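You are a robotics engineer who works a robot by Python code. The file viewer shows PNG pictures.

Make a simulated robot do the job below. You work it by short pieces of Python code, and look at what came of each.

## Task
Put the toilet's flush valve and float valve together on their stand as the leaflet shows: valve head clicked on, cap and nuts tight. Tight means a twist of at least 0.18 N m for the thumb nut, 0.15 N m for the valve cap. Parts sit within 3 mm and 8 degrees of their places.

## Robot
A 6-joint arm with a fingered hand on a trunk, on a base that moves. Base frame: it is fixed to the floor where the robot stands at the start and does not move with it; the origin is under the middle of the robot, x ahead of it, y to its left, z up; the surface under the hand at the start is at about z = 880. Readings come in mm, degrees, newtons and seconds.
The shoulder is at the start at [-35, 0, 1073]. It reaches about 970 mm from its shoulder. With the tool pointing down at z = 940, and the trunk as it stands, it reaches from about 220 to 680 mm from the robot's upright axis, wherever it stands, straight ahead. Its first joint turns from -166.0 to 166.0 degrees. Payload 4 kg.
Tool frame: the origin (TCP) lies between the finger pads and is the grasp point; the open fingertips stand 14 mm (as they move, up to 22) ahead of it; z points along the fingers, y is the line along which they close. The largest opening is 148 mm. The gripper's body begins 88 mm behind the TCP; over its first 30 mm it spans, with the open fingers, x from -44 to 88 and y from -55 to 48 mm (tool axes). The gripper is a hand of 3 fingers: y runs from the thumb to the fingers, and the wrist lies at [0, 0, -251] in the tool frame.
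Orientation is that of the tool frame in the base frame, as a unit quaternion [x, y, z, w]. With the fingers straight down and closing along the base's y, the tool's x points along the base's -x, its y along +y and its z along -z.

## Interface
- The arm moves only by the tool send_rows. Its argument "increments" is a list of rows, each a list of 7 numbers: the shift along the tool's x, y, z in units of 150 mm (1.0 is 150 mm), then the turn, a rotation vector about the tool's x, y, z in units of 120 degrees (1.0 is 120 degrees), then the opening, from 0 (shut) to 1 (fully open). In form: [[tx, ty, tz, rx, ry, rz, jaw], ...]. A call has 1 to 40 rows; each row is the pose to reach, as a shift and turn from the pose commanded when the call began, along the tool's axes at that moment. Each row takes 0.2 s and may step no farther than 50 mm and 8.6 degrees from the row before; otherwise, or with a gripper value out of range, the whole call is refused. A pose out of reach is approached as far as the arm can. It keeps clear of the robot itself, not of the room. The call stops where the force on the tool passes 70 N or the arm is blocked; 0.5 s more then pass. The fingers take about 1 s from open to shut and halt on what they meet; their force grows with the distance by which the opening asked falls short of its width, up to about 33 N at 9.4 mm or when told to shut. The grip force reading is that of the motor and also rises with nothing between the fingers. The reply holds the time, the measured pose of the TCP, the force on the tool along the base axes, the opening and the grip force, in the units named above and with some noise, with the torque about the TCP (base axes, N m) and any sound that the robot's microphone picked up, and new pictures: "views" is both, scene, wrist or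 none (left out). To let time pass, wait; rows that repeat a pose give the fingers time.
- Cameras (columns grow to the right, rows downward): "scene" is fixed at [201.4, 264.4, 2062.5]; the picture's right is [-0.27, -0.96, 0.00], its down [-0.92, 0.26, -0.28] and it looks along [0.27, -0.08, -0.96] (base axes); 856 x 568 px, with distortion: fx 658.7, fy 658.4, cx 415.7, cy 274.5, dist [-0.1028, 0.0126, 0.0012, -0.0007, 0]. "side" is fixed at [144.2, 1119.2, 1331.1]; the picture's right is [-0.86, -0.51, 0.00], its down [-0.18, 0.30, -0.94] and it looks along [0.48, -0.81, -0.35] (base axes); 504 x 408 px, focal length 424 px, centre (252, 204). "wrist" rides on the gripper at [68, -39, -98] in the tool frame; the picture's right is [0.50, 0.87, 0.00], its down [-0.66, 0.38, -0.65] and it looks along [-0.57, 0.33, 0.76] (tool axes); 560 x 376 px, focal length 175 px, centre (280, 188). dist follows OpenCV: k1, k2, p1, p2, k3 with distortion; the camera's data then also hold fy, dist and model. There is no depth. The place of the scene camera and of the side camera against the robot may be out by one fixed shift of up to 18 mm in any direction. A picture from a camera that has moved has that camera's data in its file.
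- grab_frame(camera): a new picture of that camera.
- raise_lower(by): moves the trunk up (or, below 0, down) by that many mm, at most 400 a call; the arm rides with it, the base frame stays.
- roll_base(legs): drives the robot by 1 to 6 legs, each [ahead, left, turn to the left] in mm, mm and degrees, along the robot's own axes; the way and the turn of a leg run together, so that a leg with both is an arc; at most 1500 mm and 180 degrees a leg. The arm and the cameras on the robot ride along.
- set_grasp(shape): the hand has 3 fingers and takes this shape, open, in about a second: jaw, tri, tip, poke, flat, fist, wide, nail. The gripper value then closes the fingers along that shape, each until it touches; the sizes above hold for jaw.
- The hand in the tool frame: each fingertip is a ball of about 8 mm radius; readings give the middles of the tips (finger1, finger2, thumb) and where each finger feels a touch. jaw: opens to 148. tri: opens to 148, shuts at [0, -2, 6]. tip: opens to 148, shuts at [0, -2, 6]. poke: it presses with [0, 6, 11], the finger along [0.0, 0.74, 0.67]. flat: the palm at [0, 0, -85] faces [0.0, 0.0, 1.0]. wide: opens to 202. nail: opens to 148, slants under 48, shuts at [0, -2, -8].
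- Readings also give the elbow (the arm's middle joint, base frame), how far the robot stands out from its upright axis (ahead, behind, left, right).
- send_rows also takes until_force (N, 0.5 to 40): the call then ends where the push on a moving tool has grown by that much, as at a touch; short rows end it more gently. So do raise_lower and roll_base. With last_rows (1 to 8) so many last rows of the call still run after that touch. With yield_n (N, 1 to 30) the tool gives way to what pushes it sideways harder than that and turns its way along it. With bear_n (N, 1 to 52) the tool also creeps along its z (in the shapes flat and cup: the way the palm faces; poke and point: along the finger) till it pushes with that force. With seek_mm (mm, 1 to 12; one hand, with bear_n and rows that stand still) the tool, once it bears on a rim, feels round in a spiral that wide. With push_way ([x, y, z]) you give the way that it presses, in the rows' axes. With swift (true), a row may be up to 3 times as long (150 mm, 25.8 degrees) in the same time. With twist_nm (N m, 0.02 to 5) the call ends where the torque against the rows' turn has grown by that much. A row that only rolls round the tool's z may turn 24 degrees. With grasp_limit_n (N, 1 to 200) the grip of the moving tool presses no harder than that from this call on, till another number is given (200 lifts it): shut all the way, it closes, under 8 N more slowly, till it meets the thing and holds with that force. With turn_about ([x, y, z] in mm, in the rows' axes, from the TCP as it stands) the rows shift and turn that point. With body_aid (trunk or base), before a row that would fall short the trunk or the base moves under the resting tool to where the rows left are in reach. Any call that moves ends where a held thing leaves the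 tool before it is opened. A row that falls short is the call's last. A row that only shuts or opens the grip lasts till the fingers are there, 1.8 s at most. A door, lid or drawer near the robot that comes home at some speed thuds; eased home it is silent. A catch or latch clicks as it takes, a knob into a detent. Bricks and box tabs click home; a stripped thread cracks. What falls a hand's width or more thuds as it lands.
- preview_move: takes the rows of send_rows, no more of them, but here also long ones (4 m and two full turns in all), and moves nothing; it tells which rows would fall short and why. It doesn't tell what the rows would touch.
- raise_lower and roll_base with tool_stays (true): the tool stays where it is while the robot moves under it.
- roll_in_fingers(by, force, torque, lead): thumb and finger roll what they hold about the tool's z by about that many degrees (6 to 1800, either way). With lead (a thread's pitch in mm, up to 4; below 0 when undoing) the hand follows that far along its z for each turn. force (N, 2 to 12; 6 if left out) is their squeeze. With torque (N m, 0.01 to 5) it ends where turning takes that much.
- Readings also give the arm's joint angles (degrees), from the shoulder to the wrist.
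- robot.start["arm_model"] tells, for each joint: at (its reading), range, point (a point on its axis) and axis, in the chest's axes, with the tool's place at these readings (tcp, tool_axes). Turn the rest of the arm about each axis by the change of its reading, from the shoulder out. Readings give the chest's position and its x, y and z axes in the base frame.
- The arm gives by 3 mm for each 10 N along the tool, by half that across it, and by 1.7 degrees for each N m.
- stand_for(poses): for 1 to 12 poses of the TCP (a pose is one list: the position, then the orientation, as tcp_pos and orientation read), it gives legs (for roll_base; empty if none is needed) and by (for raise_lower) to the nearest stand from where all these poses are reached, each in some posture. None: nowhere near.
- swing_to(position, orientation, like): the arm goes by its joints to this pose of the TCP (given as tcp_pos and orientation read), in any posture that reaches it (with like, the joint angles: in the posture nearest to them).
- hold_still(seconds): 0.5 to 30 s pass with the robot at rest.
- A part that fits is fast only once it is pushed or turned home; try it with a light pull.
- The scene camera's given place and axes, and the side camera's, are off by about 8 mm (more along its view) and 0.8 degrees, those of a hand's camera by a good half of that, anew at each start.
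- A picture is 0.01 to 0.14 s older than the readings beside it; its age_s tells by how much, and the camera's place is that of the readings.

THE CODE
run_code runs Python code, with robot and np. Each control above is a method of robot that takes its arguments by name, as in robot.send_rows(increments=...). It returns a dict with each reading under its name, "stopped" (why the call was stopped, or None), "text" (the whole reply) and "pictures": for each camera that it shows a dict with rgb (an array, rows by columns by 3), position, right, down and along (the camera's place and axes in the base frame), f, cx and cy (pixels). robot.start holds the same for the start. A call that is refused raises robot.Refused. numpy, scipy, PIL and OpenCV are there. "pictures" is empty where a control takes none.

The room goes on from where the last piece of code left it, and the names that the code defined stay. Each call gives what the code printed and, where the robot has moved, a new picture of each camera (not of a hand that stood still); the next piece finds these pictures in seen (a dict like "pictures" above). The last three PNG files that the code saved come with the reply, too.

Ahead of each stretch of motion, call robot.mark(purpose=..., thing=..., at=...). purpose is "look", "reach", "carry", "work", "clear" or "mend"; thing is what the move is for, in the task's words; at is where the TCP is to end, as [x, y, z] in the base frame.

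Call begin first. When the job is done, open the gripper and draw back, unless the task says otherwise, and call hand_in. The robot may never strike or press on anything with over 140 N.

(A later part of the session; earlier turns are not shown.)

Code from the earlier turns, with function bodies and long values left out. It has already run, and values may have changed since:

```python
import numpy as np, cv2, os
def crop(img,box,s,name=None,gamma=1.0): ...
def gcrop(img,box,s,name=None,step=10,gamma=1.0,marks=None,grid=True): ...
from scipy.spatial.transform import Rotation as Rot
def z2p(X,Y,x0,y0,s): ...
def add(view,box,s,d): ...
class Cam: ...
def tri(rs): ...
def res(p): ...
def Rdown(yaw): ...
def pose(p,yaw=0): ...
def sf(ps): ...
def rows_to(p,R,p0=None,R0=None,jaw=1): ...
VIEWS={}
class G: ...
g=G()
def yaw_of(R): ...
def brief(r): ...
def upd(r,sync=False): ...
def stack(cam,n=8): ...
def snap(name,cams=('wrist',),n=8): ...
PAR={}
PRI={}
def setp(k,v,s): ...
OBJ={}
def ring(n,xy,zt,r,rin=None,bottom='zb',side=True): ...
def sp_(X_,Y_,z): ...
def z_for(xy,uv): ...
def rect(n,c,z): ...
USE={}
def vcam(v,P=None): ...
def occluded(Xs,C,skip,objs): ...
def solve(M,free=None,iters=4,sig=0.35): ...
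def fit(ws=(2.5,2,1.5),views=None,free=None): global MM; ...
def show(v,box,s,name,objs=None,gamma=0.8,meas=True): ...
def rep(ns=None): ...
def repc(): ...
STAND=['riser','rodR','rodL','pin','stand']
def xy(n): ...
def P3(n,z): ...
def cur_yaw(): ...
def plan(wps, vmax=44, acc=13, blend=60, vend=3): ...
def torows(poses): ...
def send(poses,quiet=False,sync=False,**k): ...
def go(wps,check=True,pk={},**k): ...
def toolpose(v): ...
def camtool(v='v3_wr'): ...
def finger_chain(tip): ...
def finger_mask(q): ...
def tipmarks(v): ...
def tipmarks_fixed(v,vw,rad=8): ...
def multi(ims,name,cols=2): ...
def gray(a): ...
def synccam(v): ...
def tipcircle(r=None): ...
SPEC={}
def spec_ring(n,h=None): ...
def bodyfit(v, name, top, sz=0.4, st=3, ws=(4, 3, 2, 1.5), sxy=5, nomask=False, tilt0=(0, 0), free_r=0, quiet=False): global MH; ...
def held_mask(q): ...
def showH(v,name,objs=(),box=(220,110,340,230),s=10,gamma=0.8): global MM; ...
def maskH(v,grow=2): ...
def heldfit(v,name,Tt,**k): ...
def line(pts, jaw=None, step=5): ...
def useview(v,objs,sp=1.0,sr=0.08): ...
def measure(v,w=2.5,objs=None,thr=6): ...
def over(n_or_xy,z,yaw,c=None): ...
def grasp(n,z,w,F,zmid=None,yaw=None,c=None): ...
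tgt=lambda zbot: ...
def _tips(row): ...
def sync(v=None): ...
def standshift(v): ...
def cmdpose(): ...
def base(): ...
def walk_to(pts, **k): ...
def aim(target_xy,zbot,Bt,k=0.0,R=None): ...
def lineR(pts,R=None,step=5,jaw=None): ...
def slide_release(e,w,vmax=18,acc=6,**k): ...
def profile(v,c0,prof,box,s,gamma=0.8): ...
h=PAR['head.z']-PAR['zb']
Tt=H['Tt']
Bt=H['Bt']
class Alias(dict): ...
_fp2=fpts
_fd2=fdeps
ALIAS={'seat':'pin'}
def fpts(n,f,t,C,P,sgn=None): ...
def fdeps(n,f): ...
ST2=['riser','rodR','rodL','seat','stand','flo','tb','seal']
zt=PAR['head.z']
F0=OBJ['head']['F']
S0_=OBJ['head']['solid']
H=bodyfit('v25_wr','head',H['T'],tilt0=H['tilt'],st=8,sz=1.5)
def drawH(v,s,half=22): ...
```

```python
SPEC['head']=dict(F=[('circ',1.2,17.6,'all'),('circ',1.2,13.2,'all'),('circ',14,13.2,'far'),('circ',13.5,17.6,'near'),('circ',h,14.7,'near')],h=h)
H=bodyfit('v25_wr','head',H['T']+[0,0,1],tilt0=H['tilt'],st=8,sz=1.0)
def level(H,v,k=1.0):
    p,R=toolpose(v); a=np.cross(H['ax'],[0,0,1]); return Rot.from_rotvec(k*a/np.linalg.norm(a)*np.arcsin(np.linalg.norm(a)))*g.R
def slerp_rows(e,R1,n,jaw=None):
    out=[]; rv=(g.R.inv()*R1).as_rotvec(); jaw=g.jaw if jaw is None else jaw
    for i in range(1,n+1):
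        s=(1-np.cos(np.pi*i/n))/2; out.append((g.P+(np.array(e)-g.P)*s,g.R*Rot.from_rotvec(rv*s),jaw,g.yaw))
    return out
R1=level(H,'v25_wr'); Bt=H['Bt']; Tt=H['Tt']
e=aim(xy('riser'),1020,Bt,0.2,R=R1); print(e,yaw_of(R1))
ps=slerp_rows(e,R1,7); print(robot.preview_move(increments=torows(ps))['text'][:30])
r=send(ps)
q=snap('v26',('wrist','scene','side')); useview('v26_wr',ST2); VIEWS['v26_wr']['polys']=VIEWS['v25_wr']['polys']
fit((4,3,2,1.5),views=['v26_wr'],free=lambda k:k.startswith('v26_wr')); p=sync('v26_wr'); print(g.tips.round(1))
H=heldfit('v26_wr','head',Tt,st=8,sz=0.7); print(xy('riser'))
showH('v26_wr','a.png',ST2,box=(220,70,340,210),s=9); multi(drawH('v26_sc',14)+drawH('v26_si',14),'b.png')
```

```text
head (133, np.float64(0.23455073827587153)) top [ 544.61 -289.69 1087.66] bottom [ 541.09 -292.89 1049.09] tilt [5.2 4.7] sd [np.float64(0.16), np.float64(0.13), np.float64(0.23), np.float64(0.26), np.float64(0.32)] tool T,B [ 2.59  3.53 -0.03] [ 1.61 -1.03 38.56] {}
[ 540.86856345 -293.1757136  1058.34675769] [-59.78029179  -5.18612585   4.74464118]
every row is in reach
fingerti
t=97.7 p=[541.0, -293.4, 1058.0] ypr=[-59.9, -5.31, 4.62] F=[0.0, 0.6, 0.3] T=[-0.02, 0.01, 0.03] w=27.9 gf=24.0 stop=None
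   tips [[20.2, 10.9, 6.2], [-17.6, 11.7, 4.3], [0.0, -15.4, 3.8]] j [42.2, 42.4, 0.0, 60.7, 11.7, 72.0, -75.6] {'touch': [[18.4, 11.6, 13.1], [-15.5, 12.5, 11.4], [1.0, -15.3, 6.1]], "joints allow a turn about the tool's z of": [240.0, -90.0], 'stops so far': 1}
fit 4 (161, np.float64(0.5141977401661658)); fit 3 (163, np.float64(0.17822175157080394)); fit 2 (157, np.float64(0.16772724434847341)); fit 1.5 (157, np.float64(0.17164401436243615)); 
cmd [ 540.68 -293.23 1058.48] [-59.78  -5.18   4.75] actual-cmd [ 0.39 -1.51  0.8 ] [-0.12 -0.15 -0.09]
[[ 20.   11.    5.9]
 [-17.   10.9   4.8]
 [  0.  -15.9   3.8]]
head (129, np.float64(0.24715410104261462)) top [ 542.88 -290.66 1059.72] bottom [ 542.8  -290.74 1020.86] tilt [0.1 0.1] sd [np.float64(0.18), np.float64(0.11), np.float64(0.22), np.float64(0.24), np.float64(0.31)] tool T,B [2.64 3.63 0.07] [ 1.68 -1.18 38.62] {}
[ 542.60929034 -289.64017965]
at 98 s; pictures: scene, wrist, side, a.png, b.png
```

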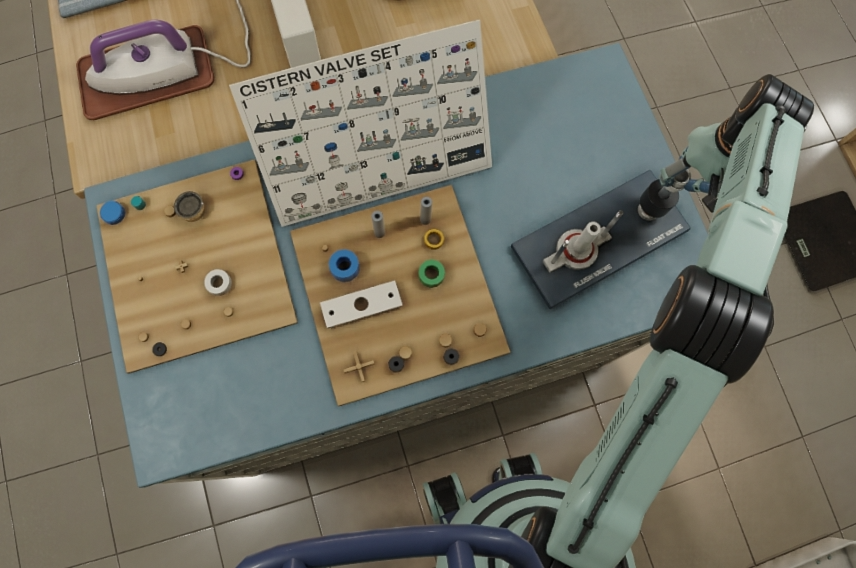

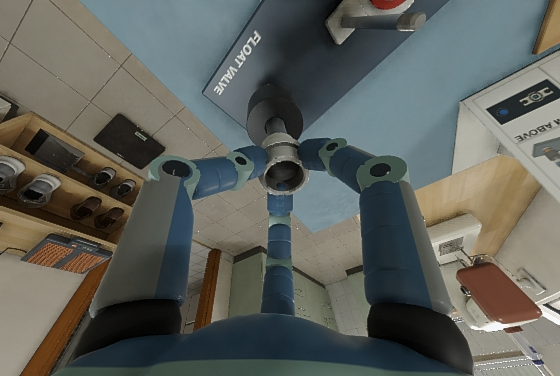

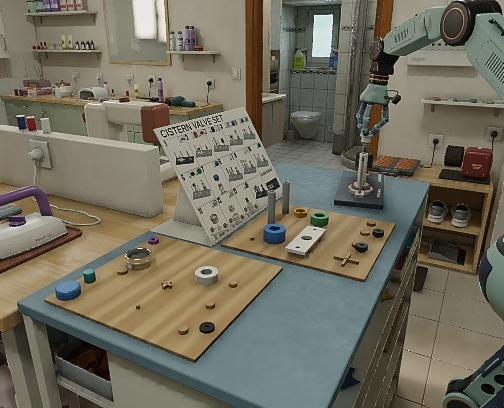

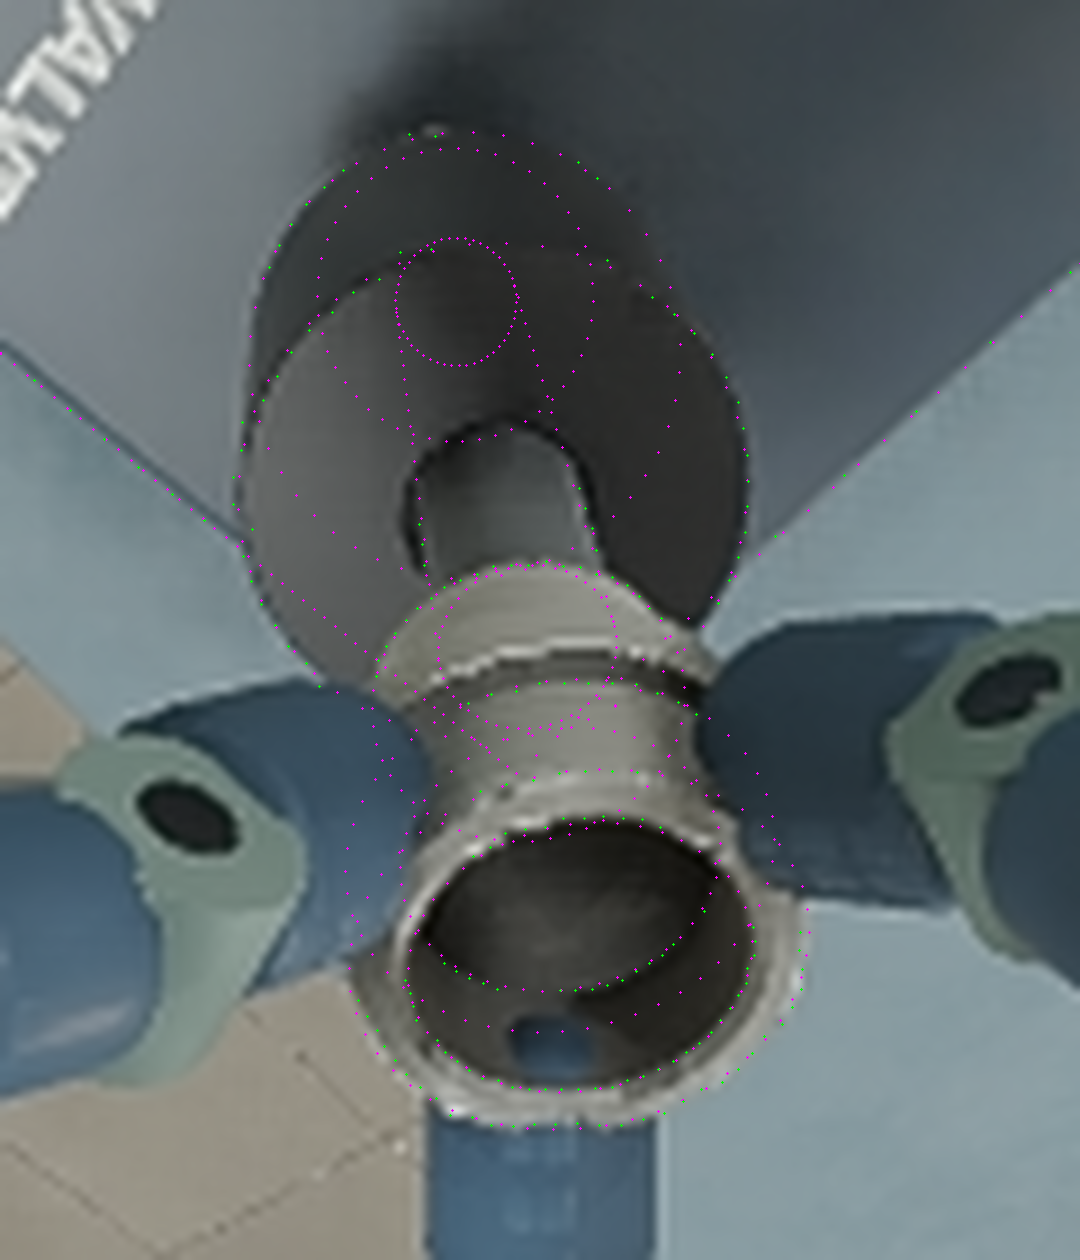

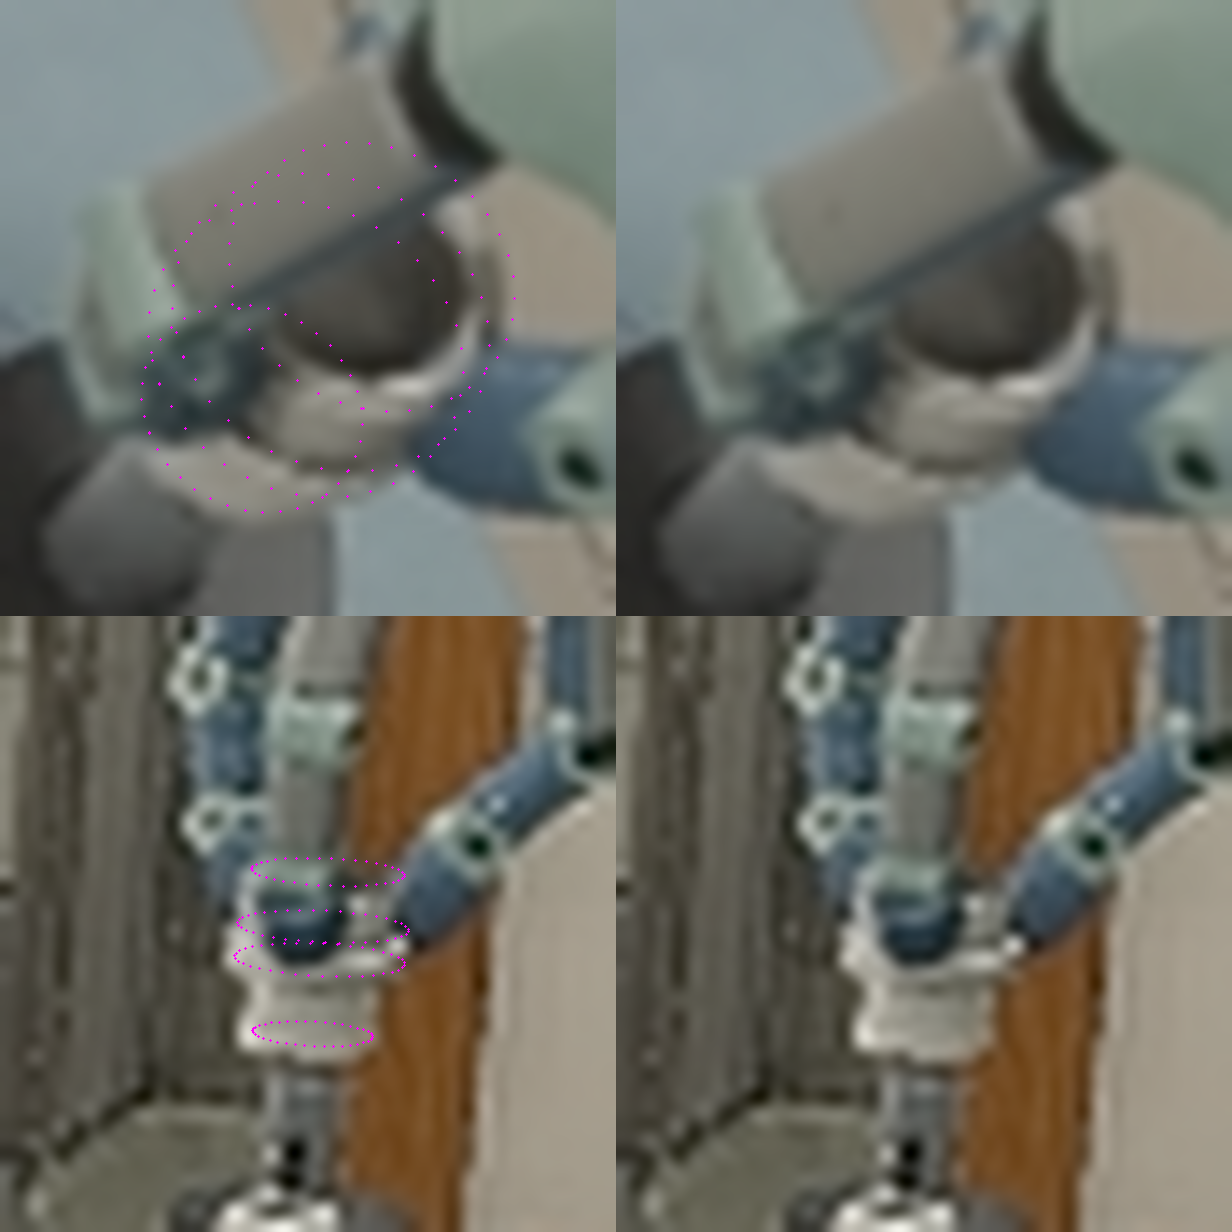

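```python
d=np.r_[(xy('riser')-H['B'][:2])*0.7,0]
r=send(line([g.P+d-[0,0,6],g.P+d-[0,0,34]],step=3),until_force=6)
q=snap('v27',('wrist','side')); useview('v27_wr',ST2); VIEWS['v27_wr']['polys']=VIEWS['v25_wr']['polys']
fit((4,3,2,1.5),views=['v27_wr'],free=lambda k:k.startswith('v27_wr')); p=sync('v27_wr'); print(g.tips.round(1))
H=heldfit('v27_wr','head',Tt,st=8,sz=0.7); print(xy('riser'))
showH('v27_wr','a.png',ST2,box=(220,70,340,210),s=9)
```

```text
t=99.9 p=[539.3, -290.8, 1042.5] ypr=[-59.9, -5.27, 4.78] F=[0.2, 0.8, -2.7] T=[0.06, 0.01, 0.0] w=27.8 gf=23.7 stop=stopped in row 9: the force on the tool changed by as much as was asked; the commanded pose now lies on the row's line, as far along as the tool got
   tips [[20.2, 10.9, 6.2], [-17.6, 11.7, 4.3], [0.0, -15.4, 3.8]] j [42.1, 42.7, 0.0, 62.7, 11.9, 69.7, -76.0] {'touch': [[17.2, 12.6, 13.4], [-14.4, 12.3, 10.9], [1.5, -14.8, 7.4]], "joints allow a turn about the tool's z of": [240.0, -90.0], 'stops so far': 1, 'stopped in row 9': "the force on the tool changed by as much as was asked; the commanded pose now lies on the row's line, as far along as the tool got"}
fit 4 (153, np.float64(0.18429985792408837)); fit 3 (151, np.float64(0.19479740912939567)); fit 2 (145, np.float64(0.19512884263671917)); fit 1.5 (144, np.float64(0.19460387849991345)); 
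cmd [ 540.68 -292.3  1044.32] [-59.78  -5.19   4.75] actual-cmd [-1.06 -0.93 -1.11] [-0.11 -0.11  0.  ]
[[ 20.   10.9   5.9]
 [-17.   10.9   5. ]
 [  0.  -16.    3.8]]
head (129, np.float64(0.21626981325228564)) top [ 541.49 -289.09 1043.58] bottom [ 541.2  -289.03 1004.72] tilt [ 0.4 -0.1] sd [np.float64(0.17), np.float64(0.11), np.float64(0.21), np.float64(0.23), np.float64(0.29)] tool T,B [2.66 3.69 0.15] [ 1.87 -1.23 38.69] {}
[ 542.60929034 -289.64017965]
at 100 s; pictures: scene, wrist, side, a.png
```

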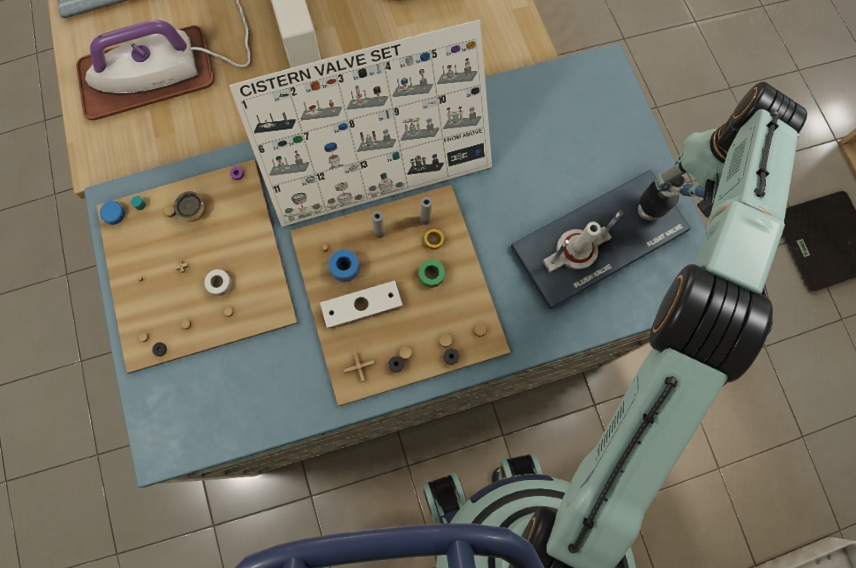

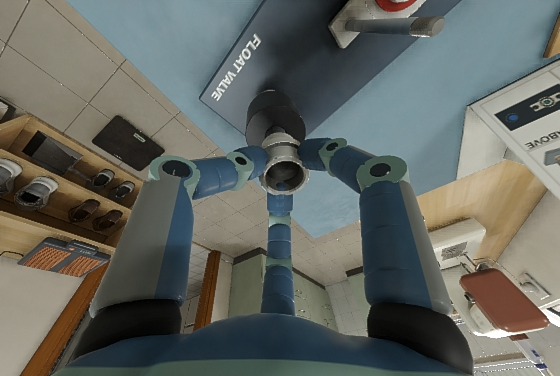

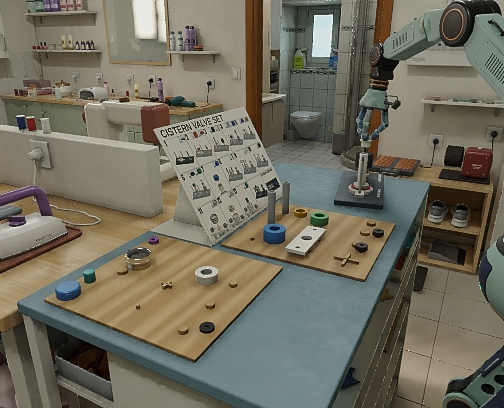

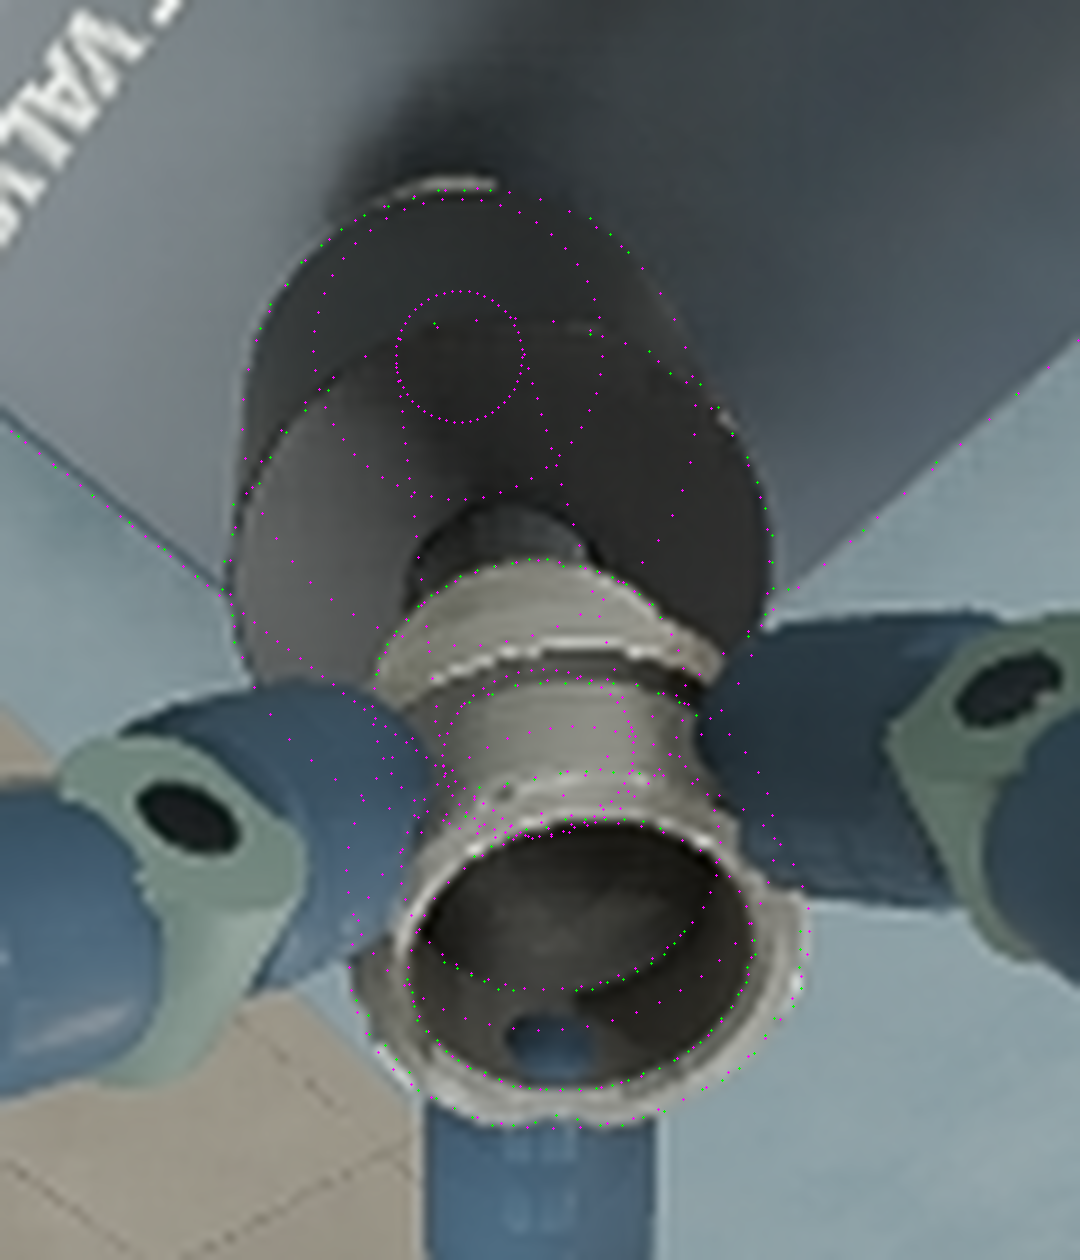

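```python
robot.mark(purpose='work',thing='valve head, pressed home',at=[541,-292,1030])
r=send(line([g.P+[0.6,-0.2,-4],g.P+[0.6,-0.2,-30]],step=2),until_force=35)
print(r['text'])
q=snap('v28',('wrist','side')); useview('v28_wr',ST2); VIEWS['v28_wr']['polys']=VIEWS['v25_wr']['polys']
fit((4,3,2,1.5),views=['v28_wr'],free=lambda k:k.startswith('v28_wr')); p=sync('v28_wr'); print(g.tips.round(1))
H=heldfit('v28_wr','head',Tt,st=8,sz=1.5); print(xy('riser'))
showH('v28_wr','a.png',ST2,box=(220,70,340,210),s=9)
```

```text
t=103.7 p=[540.8, -292.4, 1034.3] ypr=[-59.89, -5.13, 4.99] F=[-3.8, 2.2, 4.1] T=[0.09, 0.12, 0.03] w=28.3 gf=24.2 stop=stopped in row 16: the force on the tool changed by as much as was asked; the commanded pose now lies on the row's line, as far along as the tool got
   tips [[20.9, 10.2, 6.2], [-17.6, 11.7, 4.3], [0.6, -16.0, 3.0]] j [42.0, 43.6, 0.0, 62.5, 11.9, 69.3, -76.1] {'touch': [[19.1, 12.2, 13.3], [-15.5, 11.1, 11.2], [2.4, -15.5, 8.5]], "joints allow a turn about the tool's z of": [240.0, -90.0], 'heard': 'snap', 'stops so far': 1, 'stopped in row 16': "the force on the tool changed by as much as was asked; the commanded pose now lies on the row's line, as far along as the tool got"}
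time: 103.7
tcp_pos: [540.8, -292.4, 1034.3]
orientation: [0.5, 0.864, 0.06, 0.017]
ft_force: [-3.8, 2.2, 4.1]
wrist_torque: [0.09, 0.12, 0.03]
width: 28.3
gripper_force: 24.2
shape: jaw
fingertips: [[20.9, 10.2, 6.2], [-17.6, 11.7, 4.3], [0.6, -16.0, 3.0]]
touch: [[19.1, 12.2, 13.3], [-15.5, 11.1, 11.2], [2.4, -15.5, 8.5]]
joint angles: [42.0, 43.6, 0.0, 62.5, 11.9, 69.3, -76.1]
elbow: [269.9, -83.3, 1365.4]
joints allow a turn about the tool's z of: [240.0, -90.0]
trunk travel left (down, up): [-296.0, 21.0]
robot x, y, heading: [52.0, 110.3, -0.3]
stands out: [545.0, 261.0, 346.0, 478.0]
chest position: [4.6, 109.0, 1150.6]
chest axes: [[0.9944, -0.0025, -0.1058], [0.0025, 1.0, -0.0004], [0.1058, 0.0002, 0.9944]]
heard: snap
stops so far: 1
stopped in row 16: the force on the tool changed by as much as was asked; the commanded pose now lies on the row's line, as far along as the tool got
fit 4 (147, np.float64(0.4074478913096066)); fit 3 (150, np.float64(0.21232107214005275)); fit 2 (146, np.float64(0.19234515935547664)); fit 1.5 (142, np.float64(0.18910775924840545)); 
cmd [ 541.6  -291.99 1031.32] [-59.78  -5.18   4.75] actual-cmd [-1.62 -1.76  3.45] [-0.13  0.03  0.01]
[[ 21.   11.1   5.9]
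 [-16.9  10.9   5. ]
 [ -0.1 -16.    3. ]]
head (127, np.float64(0.1821775867453637)) top [ 541.89 -289.28 1035.57] bottom [ 541.27 -288.75  996.71] tilt [ 0.9 -0.8] sd [np.float64(0.17), np.float64(0.11), np.float64(0.22), np.float64(0.22), np.float64(0.28)] tool T,B [ 2.94  3.95 -0.25] [ 2.67 -0.95 38.3 ] {}
[ 542.60929034 -289.64017965]
at 104 s; pictures: scene, wrist, side, a.png
```

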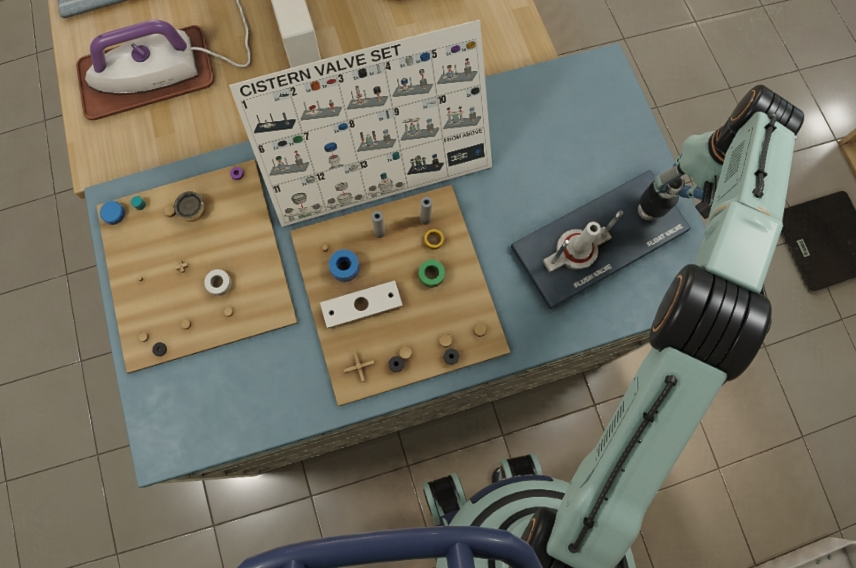

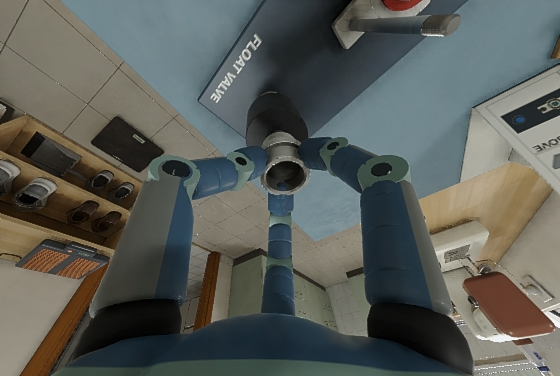

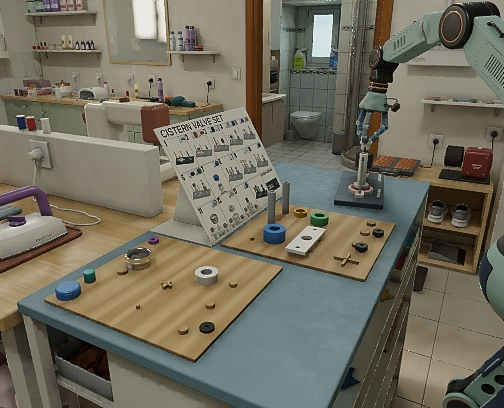

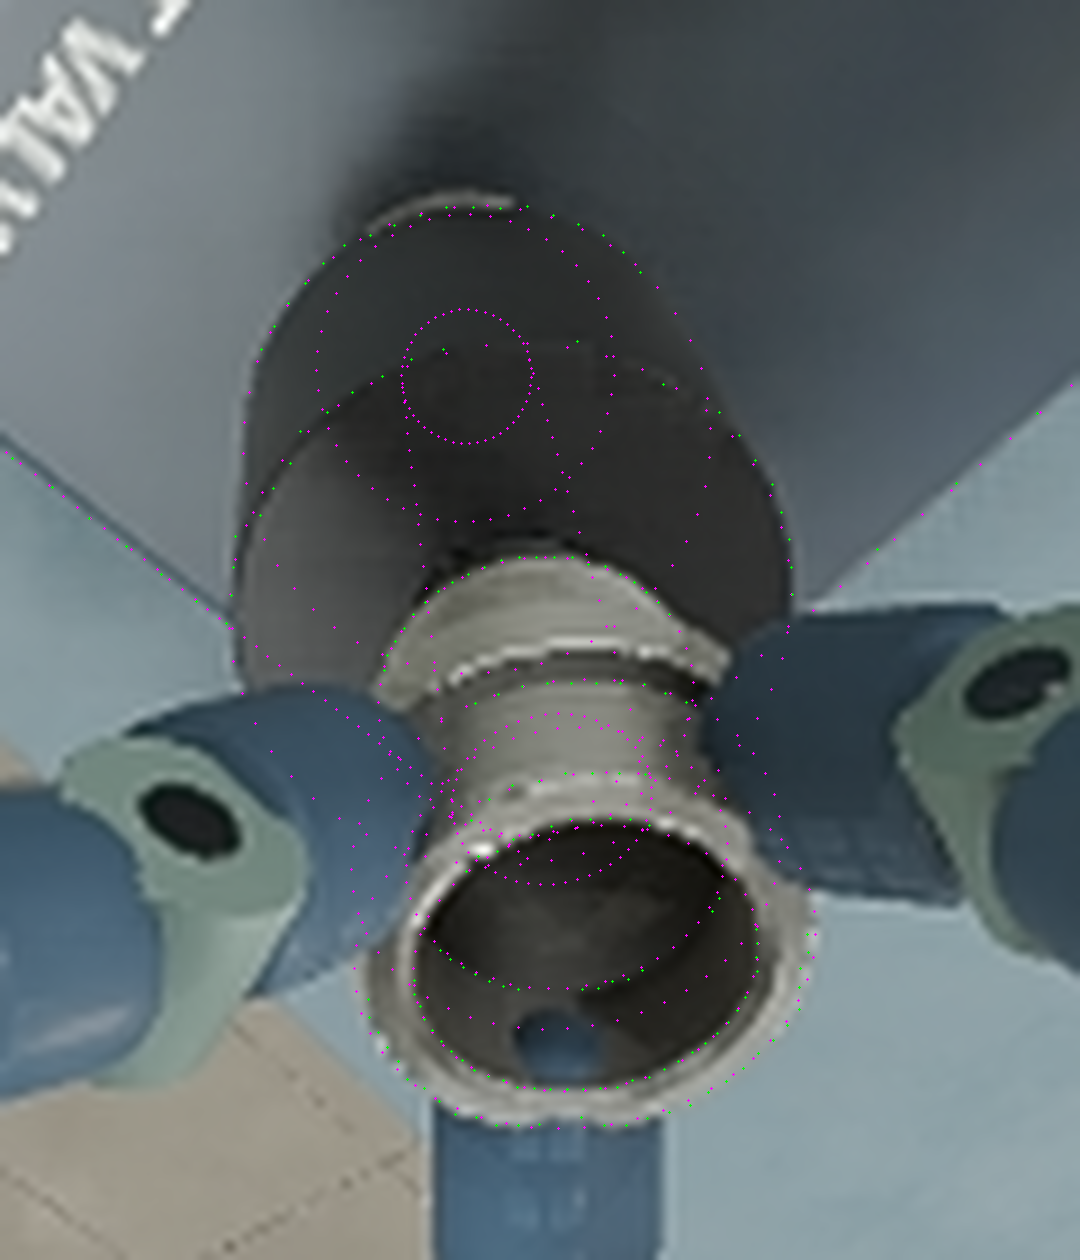

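```python
robot.mark(purpose='work',thing='valve head, light pull to check it',at=[541,-292,1037])
e=g.P+[-0.5,0.3,5.5]
r=send(line([e],step=1.5)+[(e,g.R,0,g.yaw)]*2)
q=snap('v29',('wrist',)); useview('v29_wr',ST2); VIEWS['v29_wr']['polys']=VIEWS['v25_wr']['polys']
fit((4,3,2,1.5),views=['v29_wr'],free=lambda k:k.startswith('v29_wr')); p=sync('v29_wr')
H=heldfit('v29_wr','head',Tt,st=8,sz=1.5)
```

```text
t=105.0 p=[541.1, -292.0, 1034.6] ypr=[-59.82, -4.85, 4.76] F=[-3.1, -0.1, -7.1] T=[-0.05, 0.14, 0.06] w=28.2 gf=24.3 stop=None
   tips [[20.4, 11.0, 6.4], [-17.6, 11.7, 4.3], [0.4, -16.5, 4.1]] j [41.9, 43.3, 0.0, 62.9, 11.6, 69.1, -75.9] {'mean force': [-2.94, -0.27, -7.97], 'touch': [[19.6, 10.7, 13.1], [-16.4, 11.0, 11.1], [2.3, -16.3, 9.0]], "joints allow a turn about the tool's z of": [240.0, -90.0], 'stops so far': 1}
fit 4 (153, np.float64(0.315645116291147)); fit 3 (152, np.float64(0.25686068443723653)); fit 2 (145, np.float64(0.22454428194247675)); fit 1.5 (140, np.float64(0.20939211899188734)); 
cmd [ 541.17 -291.65 1036.77] [-59.77  -5.19   4.75] actual-cmd [-0.85 -1.96 -1.67] [-0.06  0.18 -0.1 ]
head (133, np.float64(0.23771598276002262)) top [ 541.68 -289.27 1035.79] bottom [ 541.29 -288.88  996.94] tilt [ 0.6 -0.6] sd [np.float64(0.17), np.float64(0.11), np.float64(0.23), np.float64(0.23), np.float64(0.28)] tool T,B [ 3.09  3.4  -0.22] [ 2.6  -1.25 38.36] {}
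at 105 s; pictures: scene, wrist, side
```

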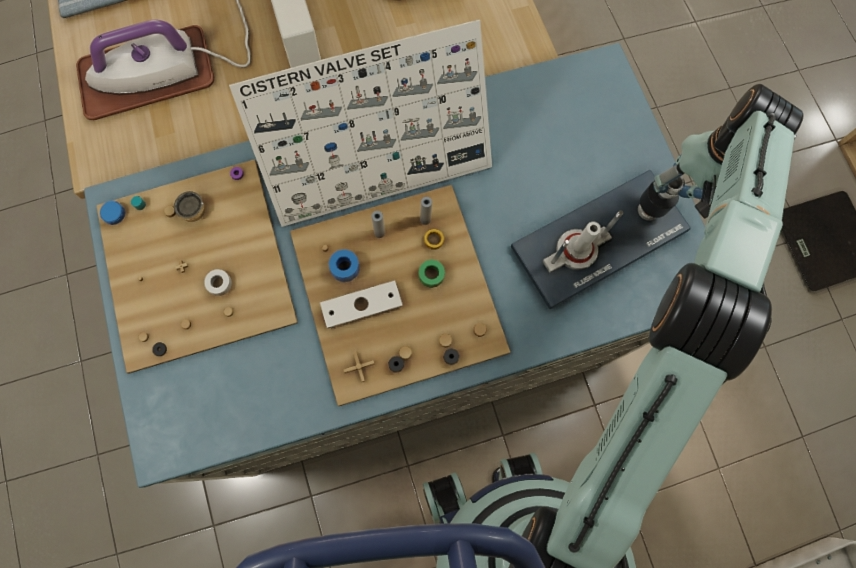

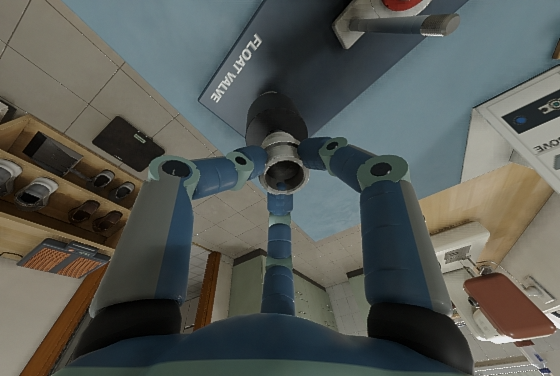

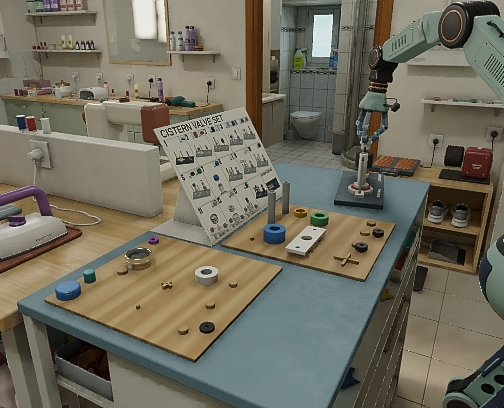

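```python
_plan=plan
def plan(wps,**k):
    ps=_plan(wps,**k); t0=(g.R*Rdown(cur_yaw()).inv()).as_rotvec(); a=np.degrees(np.linalg.norm(t0)); n=min(len(ps),max(2,int(np.ceil(a/1.2))))
    return [(p[0],Rot.from_rotvec(t0*max(0,1-(i+1)/n))*p[1],p[2],p[3]) for i,p in enumerate(ps)]
def release(w): 
    return send([(g.P.copy(),g.R,w/148,g.yaw)])
robot.mark(purpose='clear',thing='valve head',at=[541,-292,1090])
release(56)
q=snap('v30',('wrist',))
robot.mark(purpose='reach',thing='blue float of the flush valve',at=[581,294,912])
go([(np.r_[g.P[:2],1090],-58,58,30),([545,250,1070],-18,74,60),(over('blue',1000,-16),-16,74,25),(over('blue',960,-16),-16,74)])
q=snap('v31',('wrist','scene')); useview('v31_wr',['blue','slA','slB','plate','hL','hC','hR','green','yellow','wring','purple','LB','RB'])
ring('hd',xy('riser'),1034.5,17.6,13.2,bottom=None); setp('hd.zl',997,1); OBJ['hd']['solid']=[('hd.zl','hd.z','hd.r')]
ST3=['rodR','rodL','seat','stand','flo','tb','seal','hd']
useview('v30_wr',ST3); useview('v31_sc',ST3)
fit((4,3,2,1.5)); rep(['blue','hd','tb','flo']); p=sync('v31_wr'); print(standshift('v31_sc'))
show('v30_wr',(220,90,340,220),9,'a.png'); show('v31_sc',(500,150,720,320),6,'b.png'); show('v31_wr',(100,0,500,320),4,'c.png')
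```

```text
t=107.0 p=[541.2, -292.0, 1034.7] ypr=[-59.82, -4.85, 4.76] F=[0.2, 0.1, 0.1] T=[-0.01, -0.04, -0.03] w=57.0 gf=0.0 stop=None
   tips [[33.0, 18.4, 5.7], [-31.5, 17.0, 5.6], [0.7, -37.3, 5.0]] j [41.9, 43.4, 0.0, 62.8, 11.6, 69.1, -75.9] {'mean force': [-0.31, 0.11, -0.31], "joints allow a turn about the tool's z of": [240.0, -90.0], 'stops so far': 1}
t=111.3 p=[578.4, 293.7, 959.9] ypr=[-16.21, -0.03, 0.23] F=[0.3, -0.9, 0.2] T=[0.0, -0.03, -0.01] w=73.1 gf=0.1 stop=None
   tips [[37.4, 21.8, 6.0], [-37.6, 22.7, 6.3], [0.1, -44.4, 6.2]] j [-19.3, 36.8, 0.0, 86.3, -2.3, 51.2, -53.3] {"joints allow a turn about the tool's z of": [220.0, -120.0], 'stops so far': 1}
fit 4 (16369, np.float64(0.20858164807340077)); fit 3 (16351, np.float64(0.19404765194069432)); fit 2 (16234, np.float64(0.18465976406349516)); fit 1.5 (15937, np.float64(0.1776774239067791)); 
blue x=580.1(0.5) y=293.2(0.4) z=914.6(0.7) r=26.5(0.0) ri=12.7(0.0)
hd x=542.3(0.5) y=-289.1(0.5) z=1033.2(0.8) r=17.8(0.1) ri=13.4(0.1) zl=997.0(1.0)
tb x=501.2(4.1) y=-128.4(5.6) z=1017.9(14.6) r=11.8(0.2) ri=6.2(0.2) zf=920.0(3.0)
flo x=543.4(0.5) y=-290.0(0.4) z=977.7(0.7) r=28.9(0.0) zl=933.3(0.7)
cmd [580.16 293.2  960.21] [-1.6e+01  1.0e-02  1.0e-02] actual-cmd [-1.28  0.22  0.9 ] [-0.21  0.08  0.24]
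[-0.07 -0.12  0.03]
at 111 s; pictures: scene, wrist, side, a.png, b.png, c.png
```

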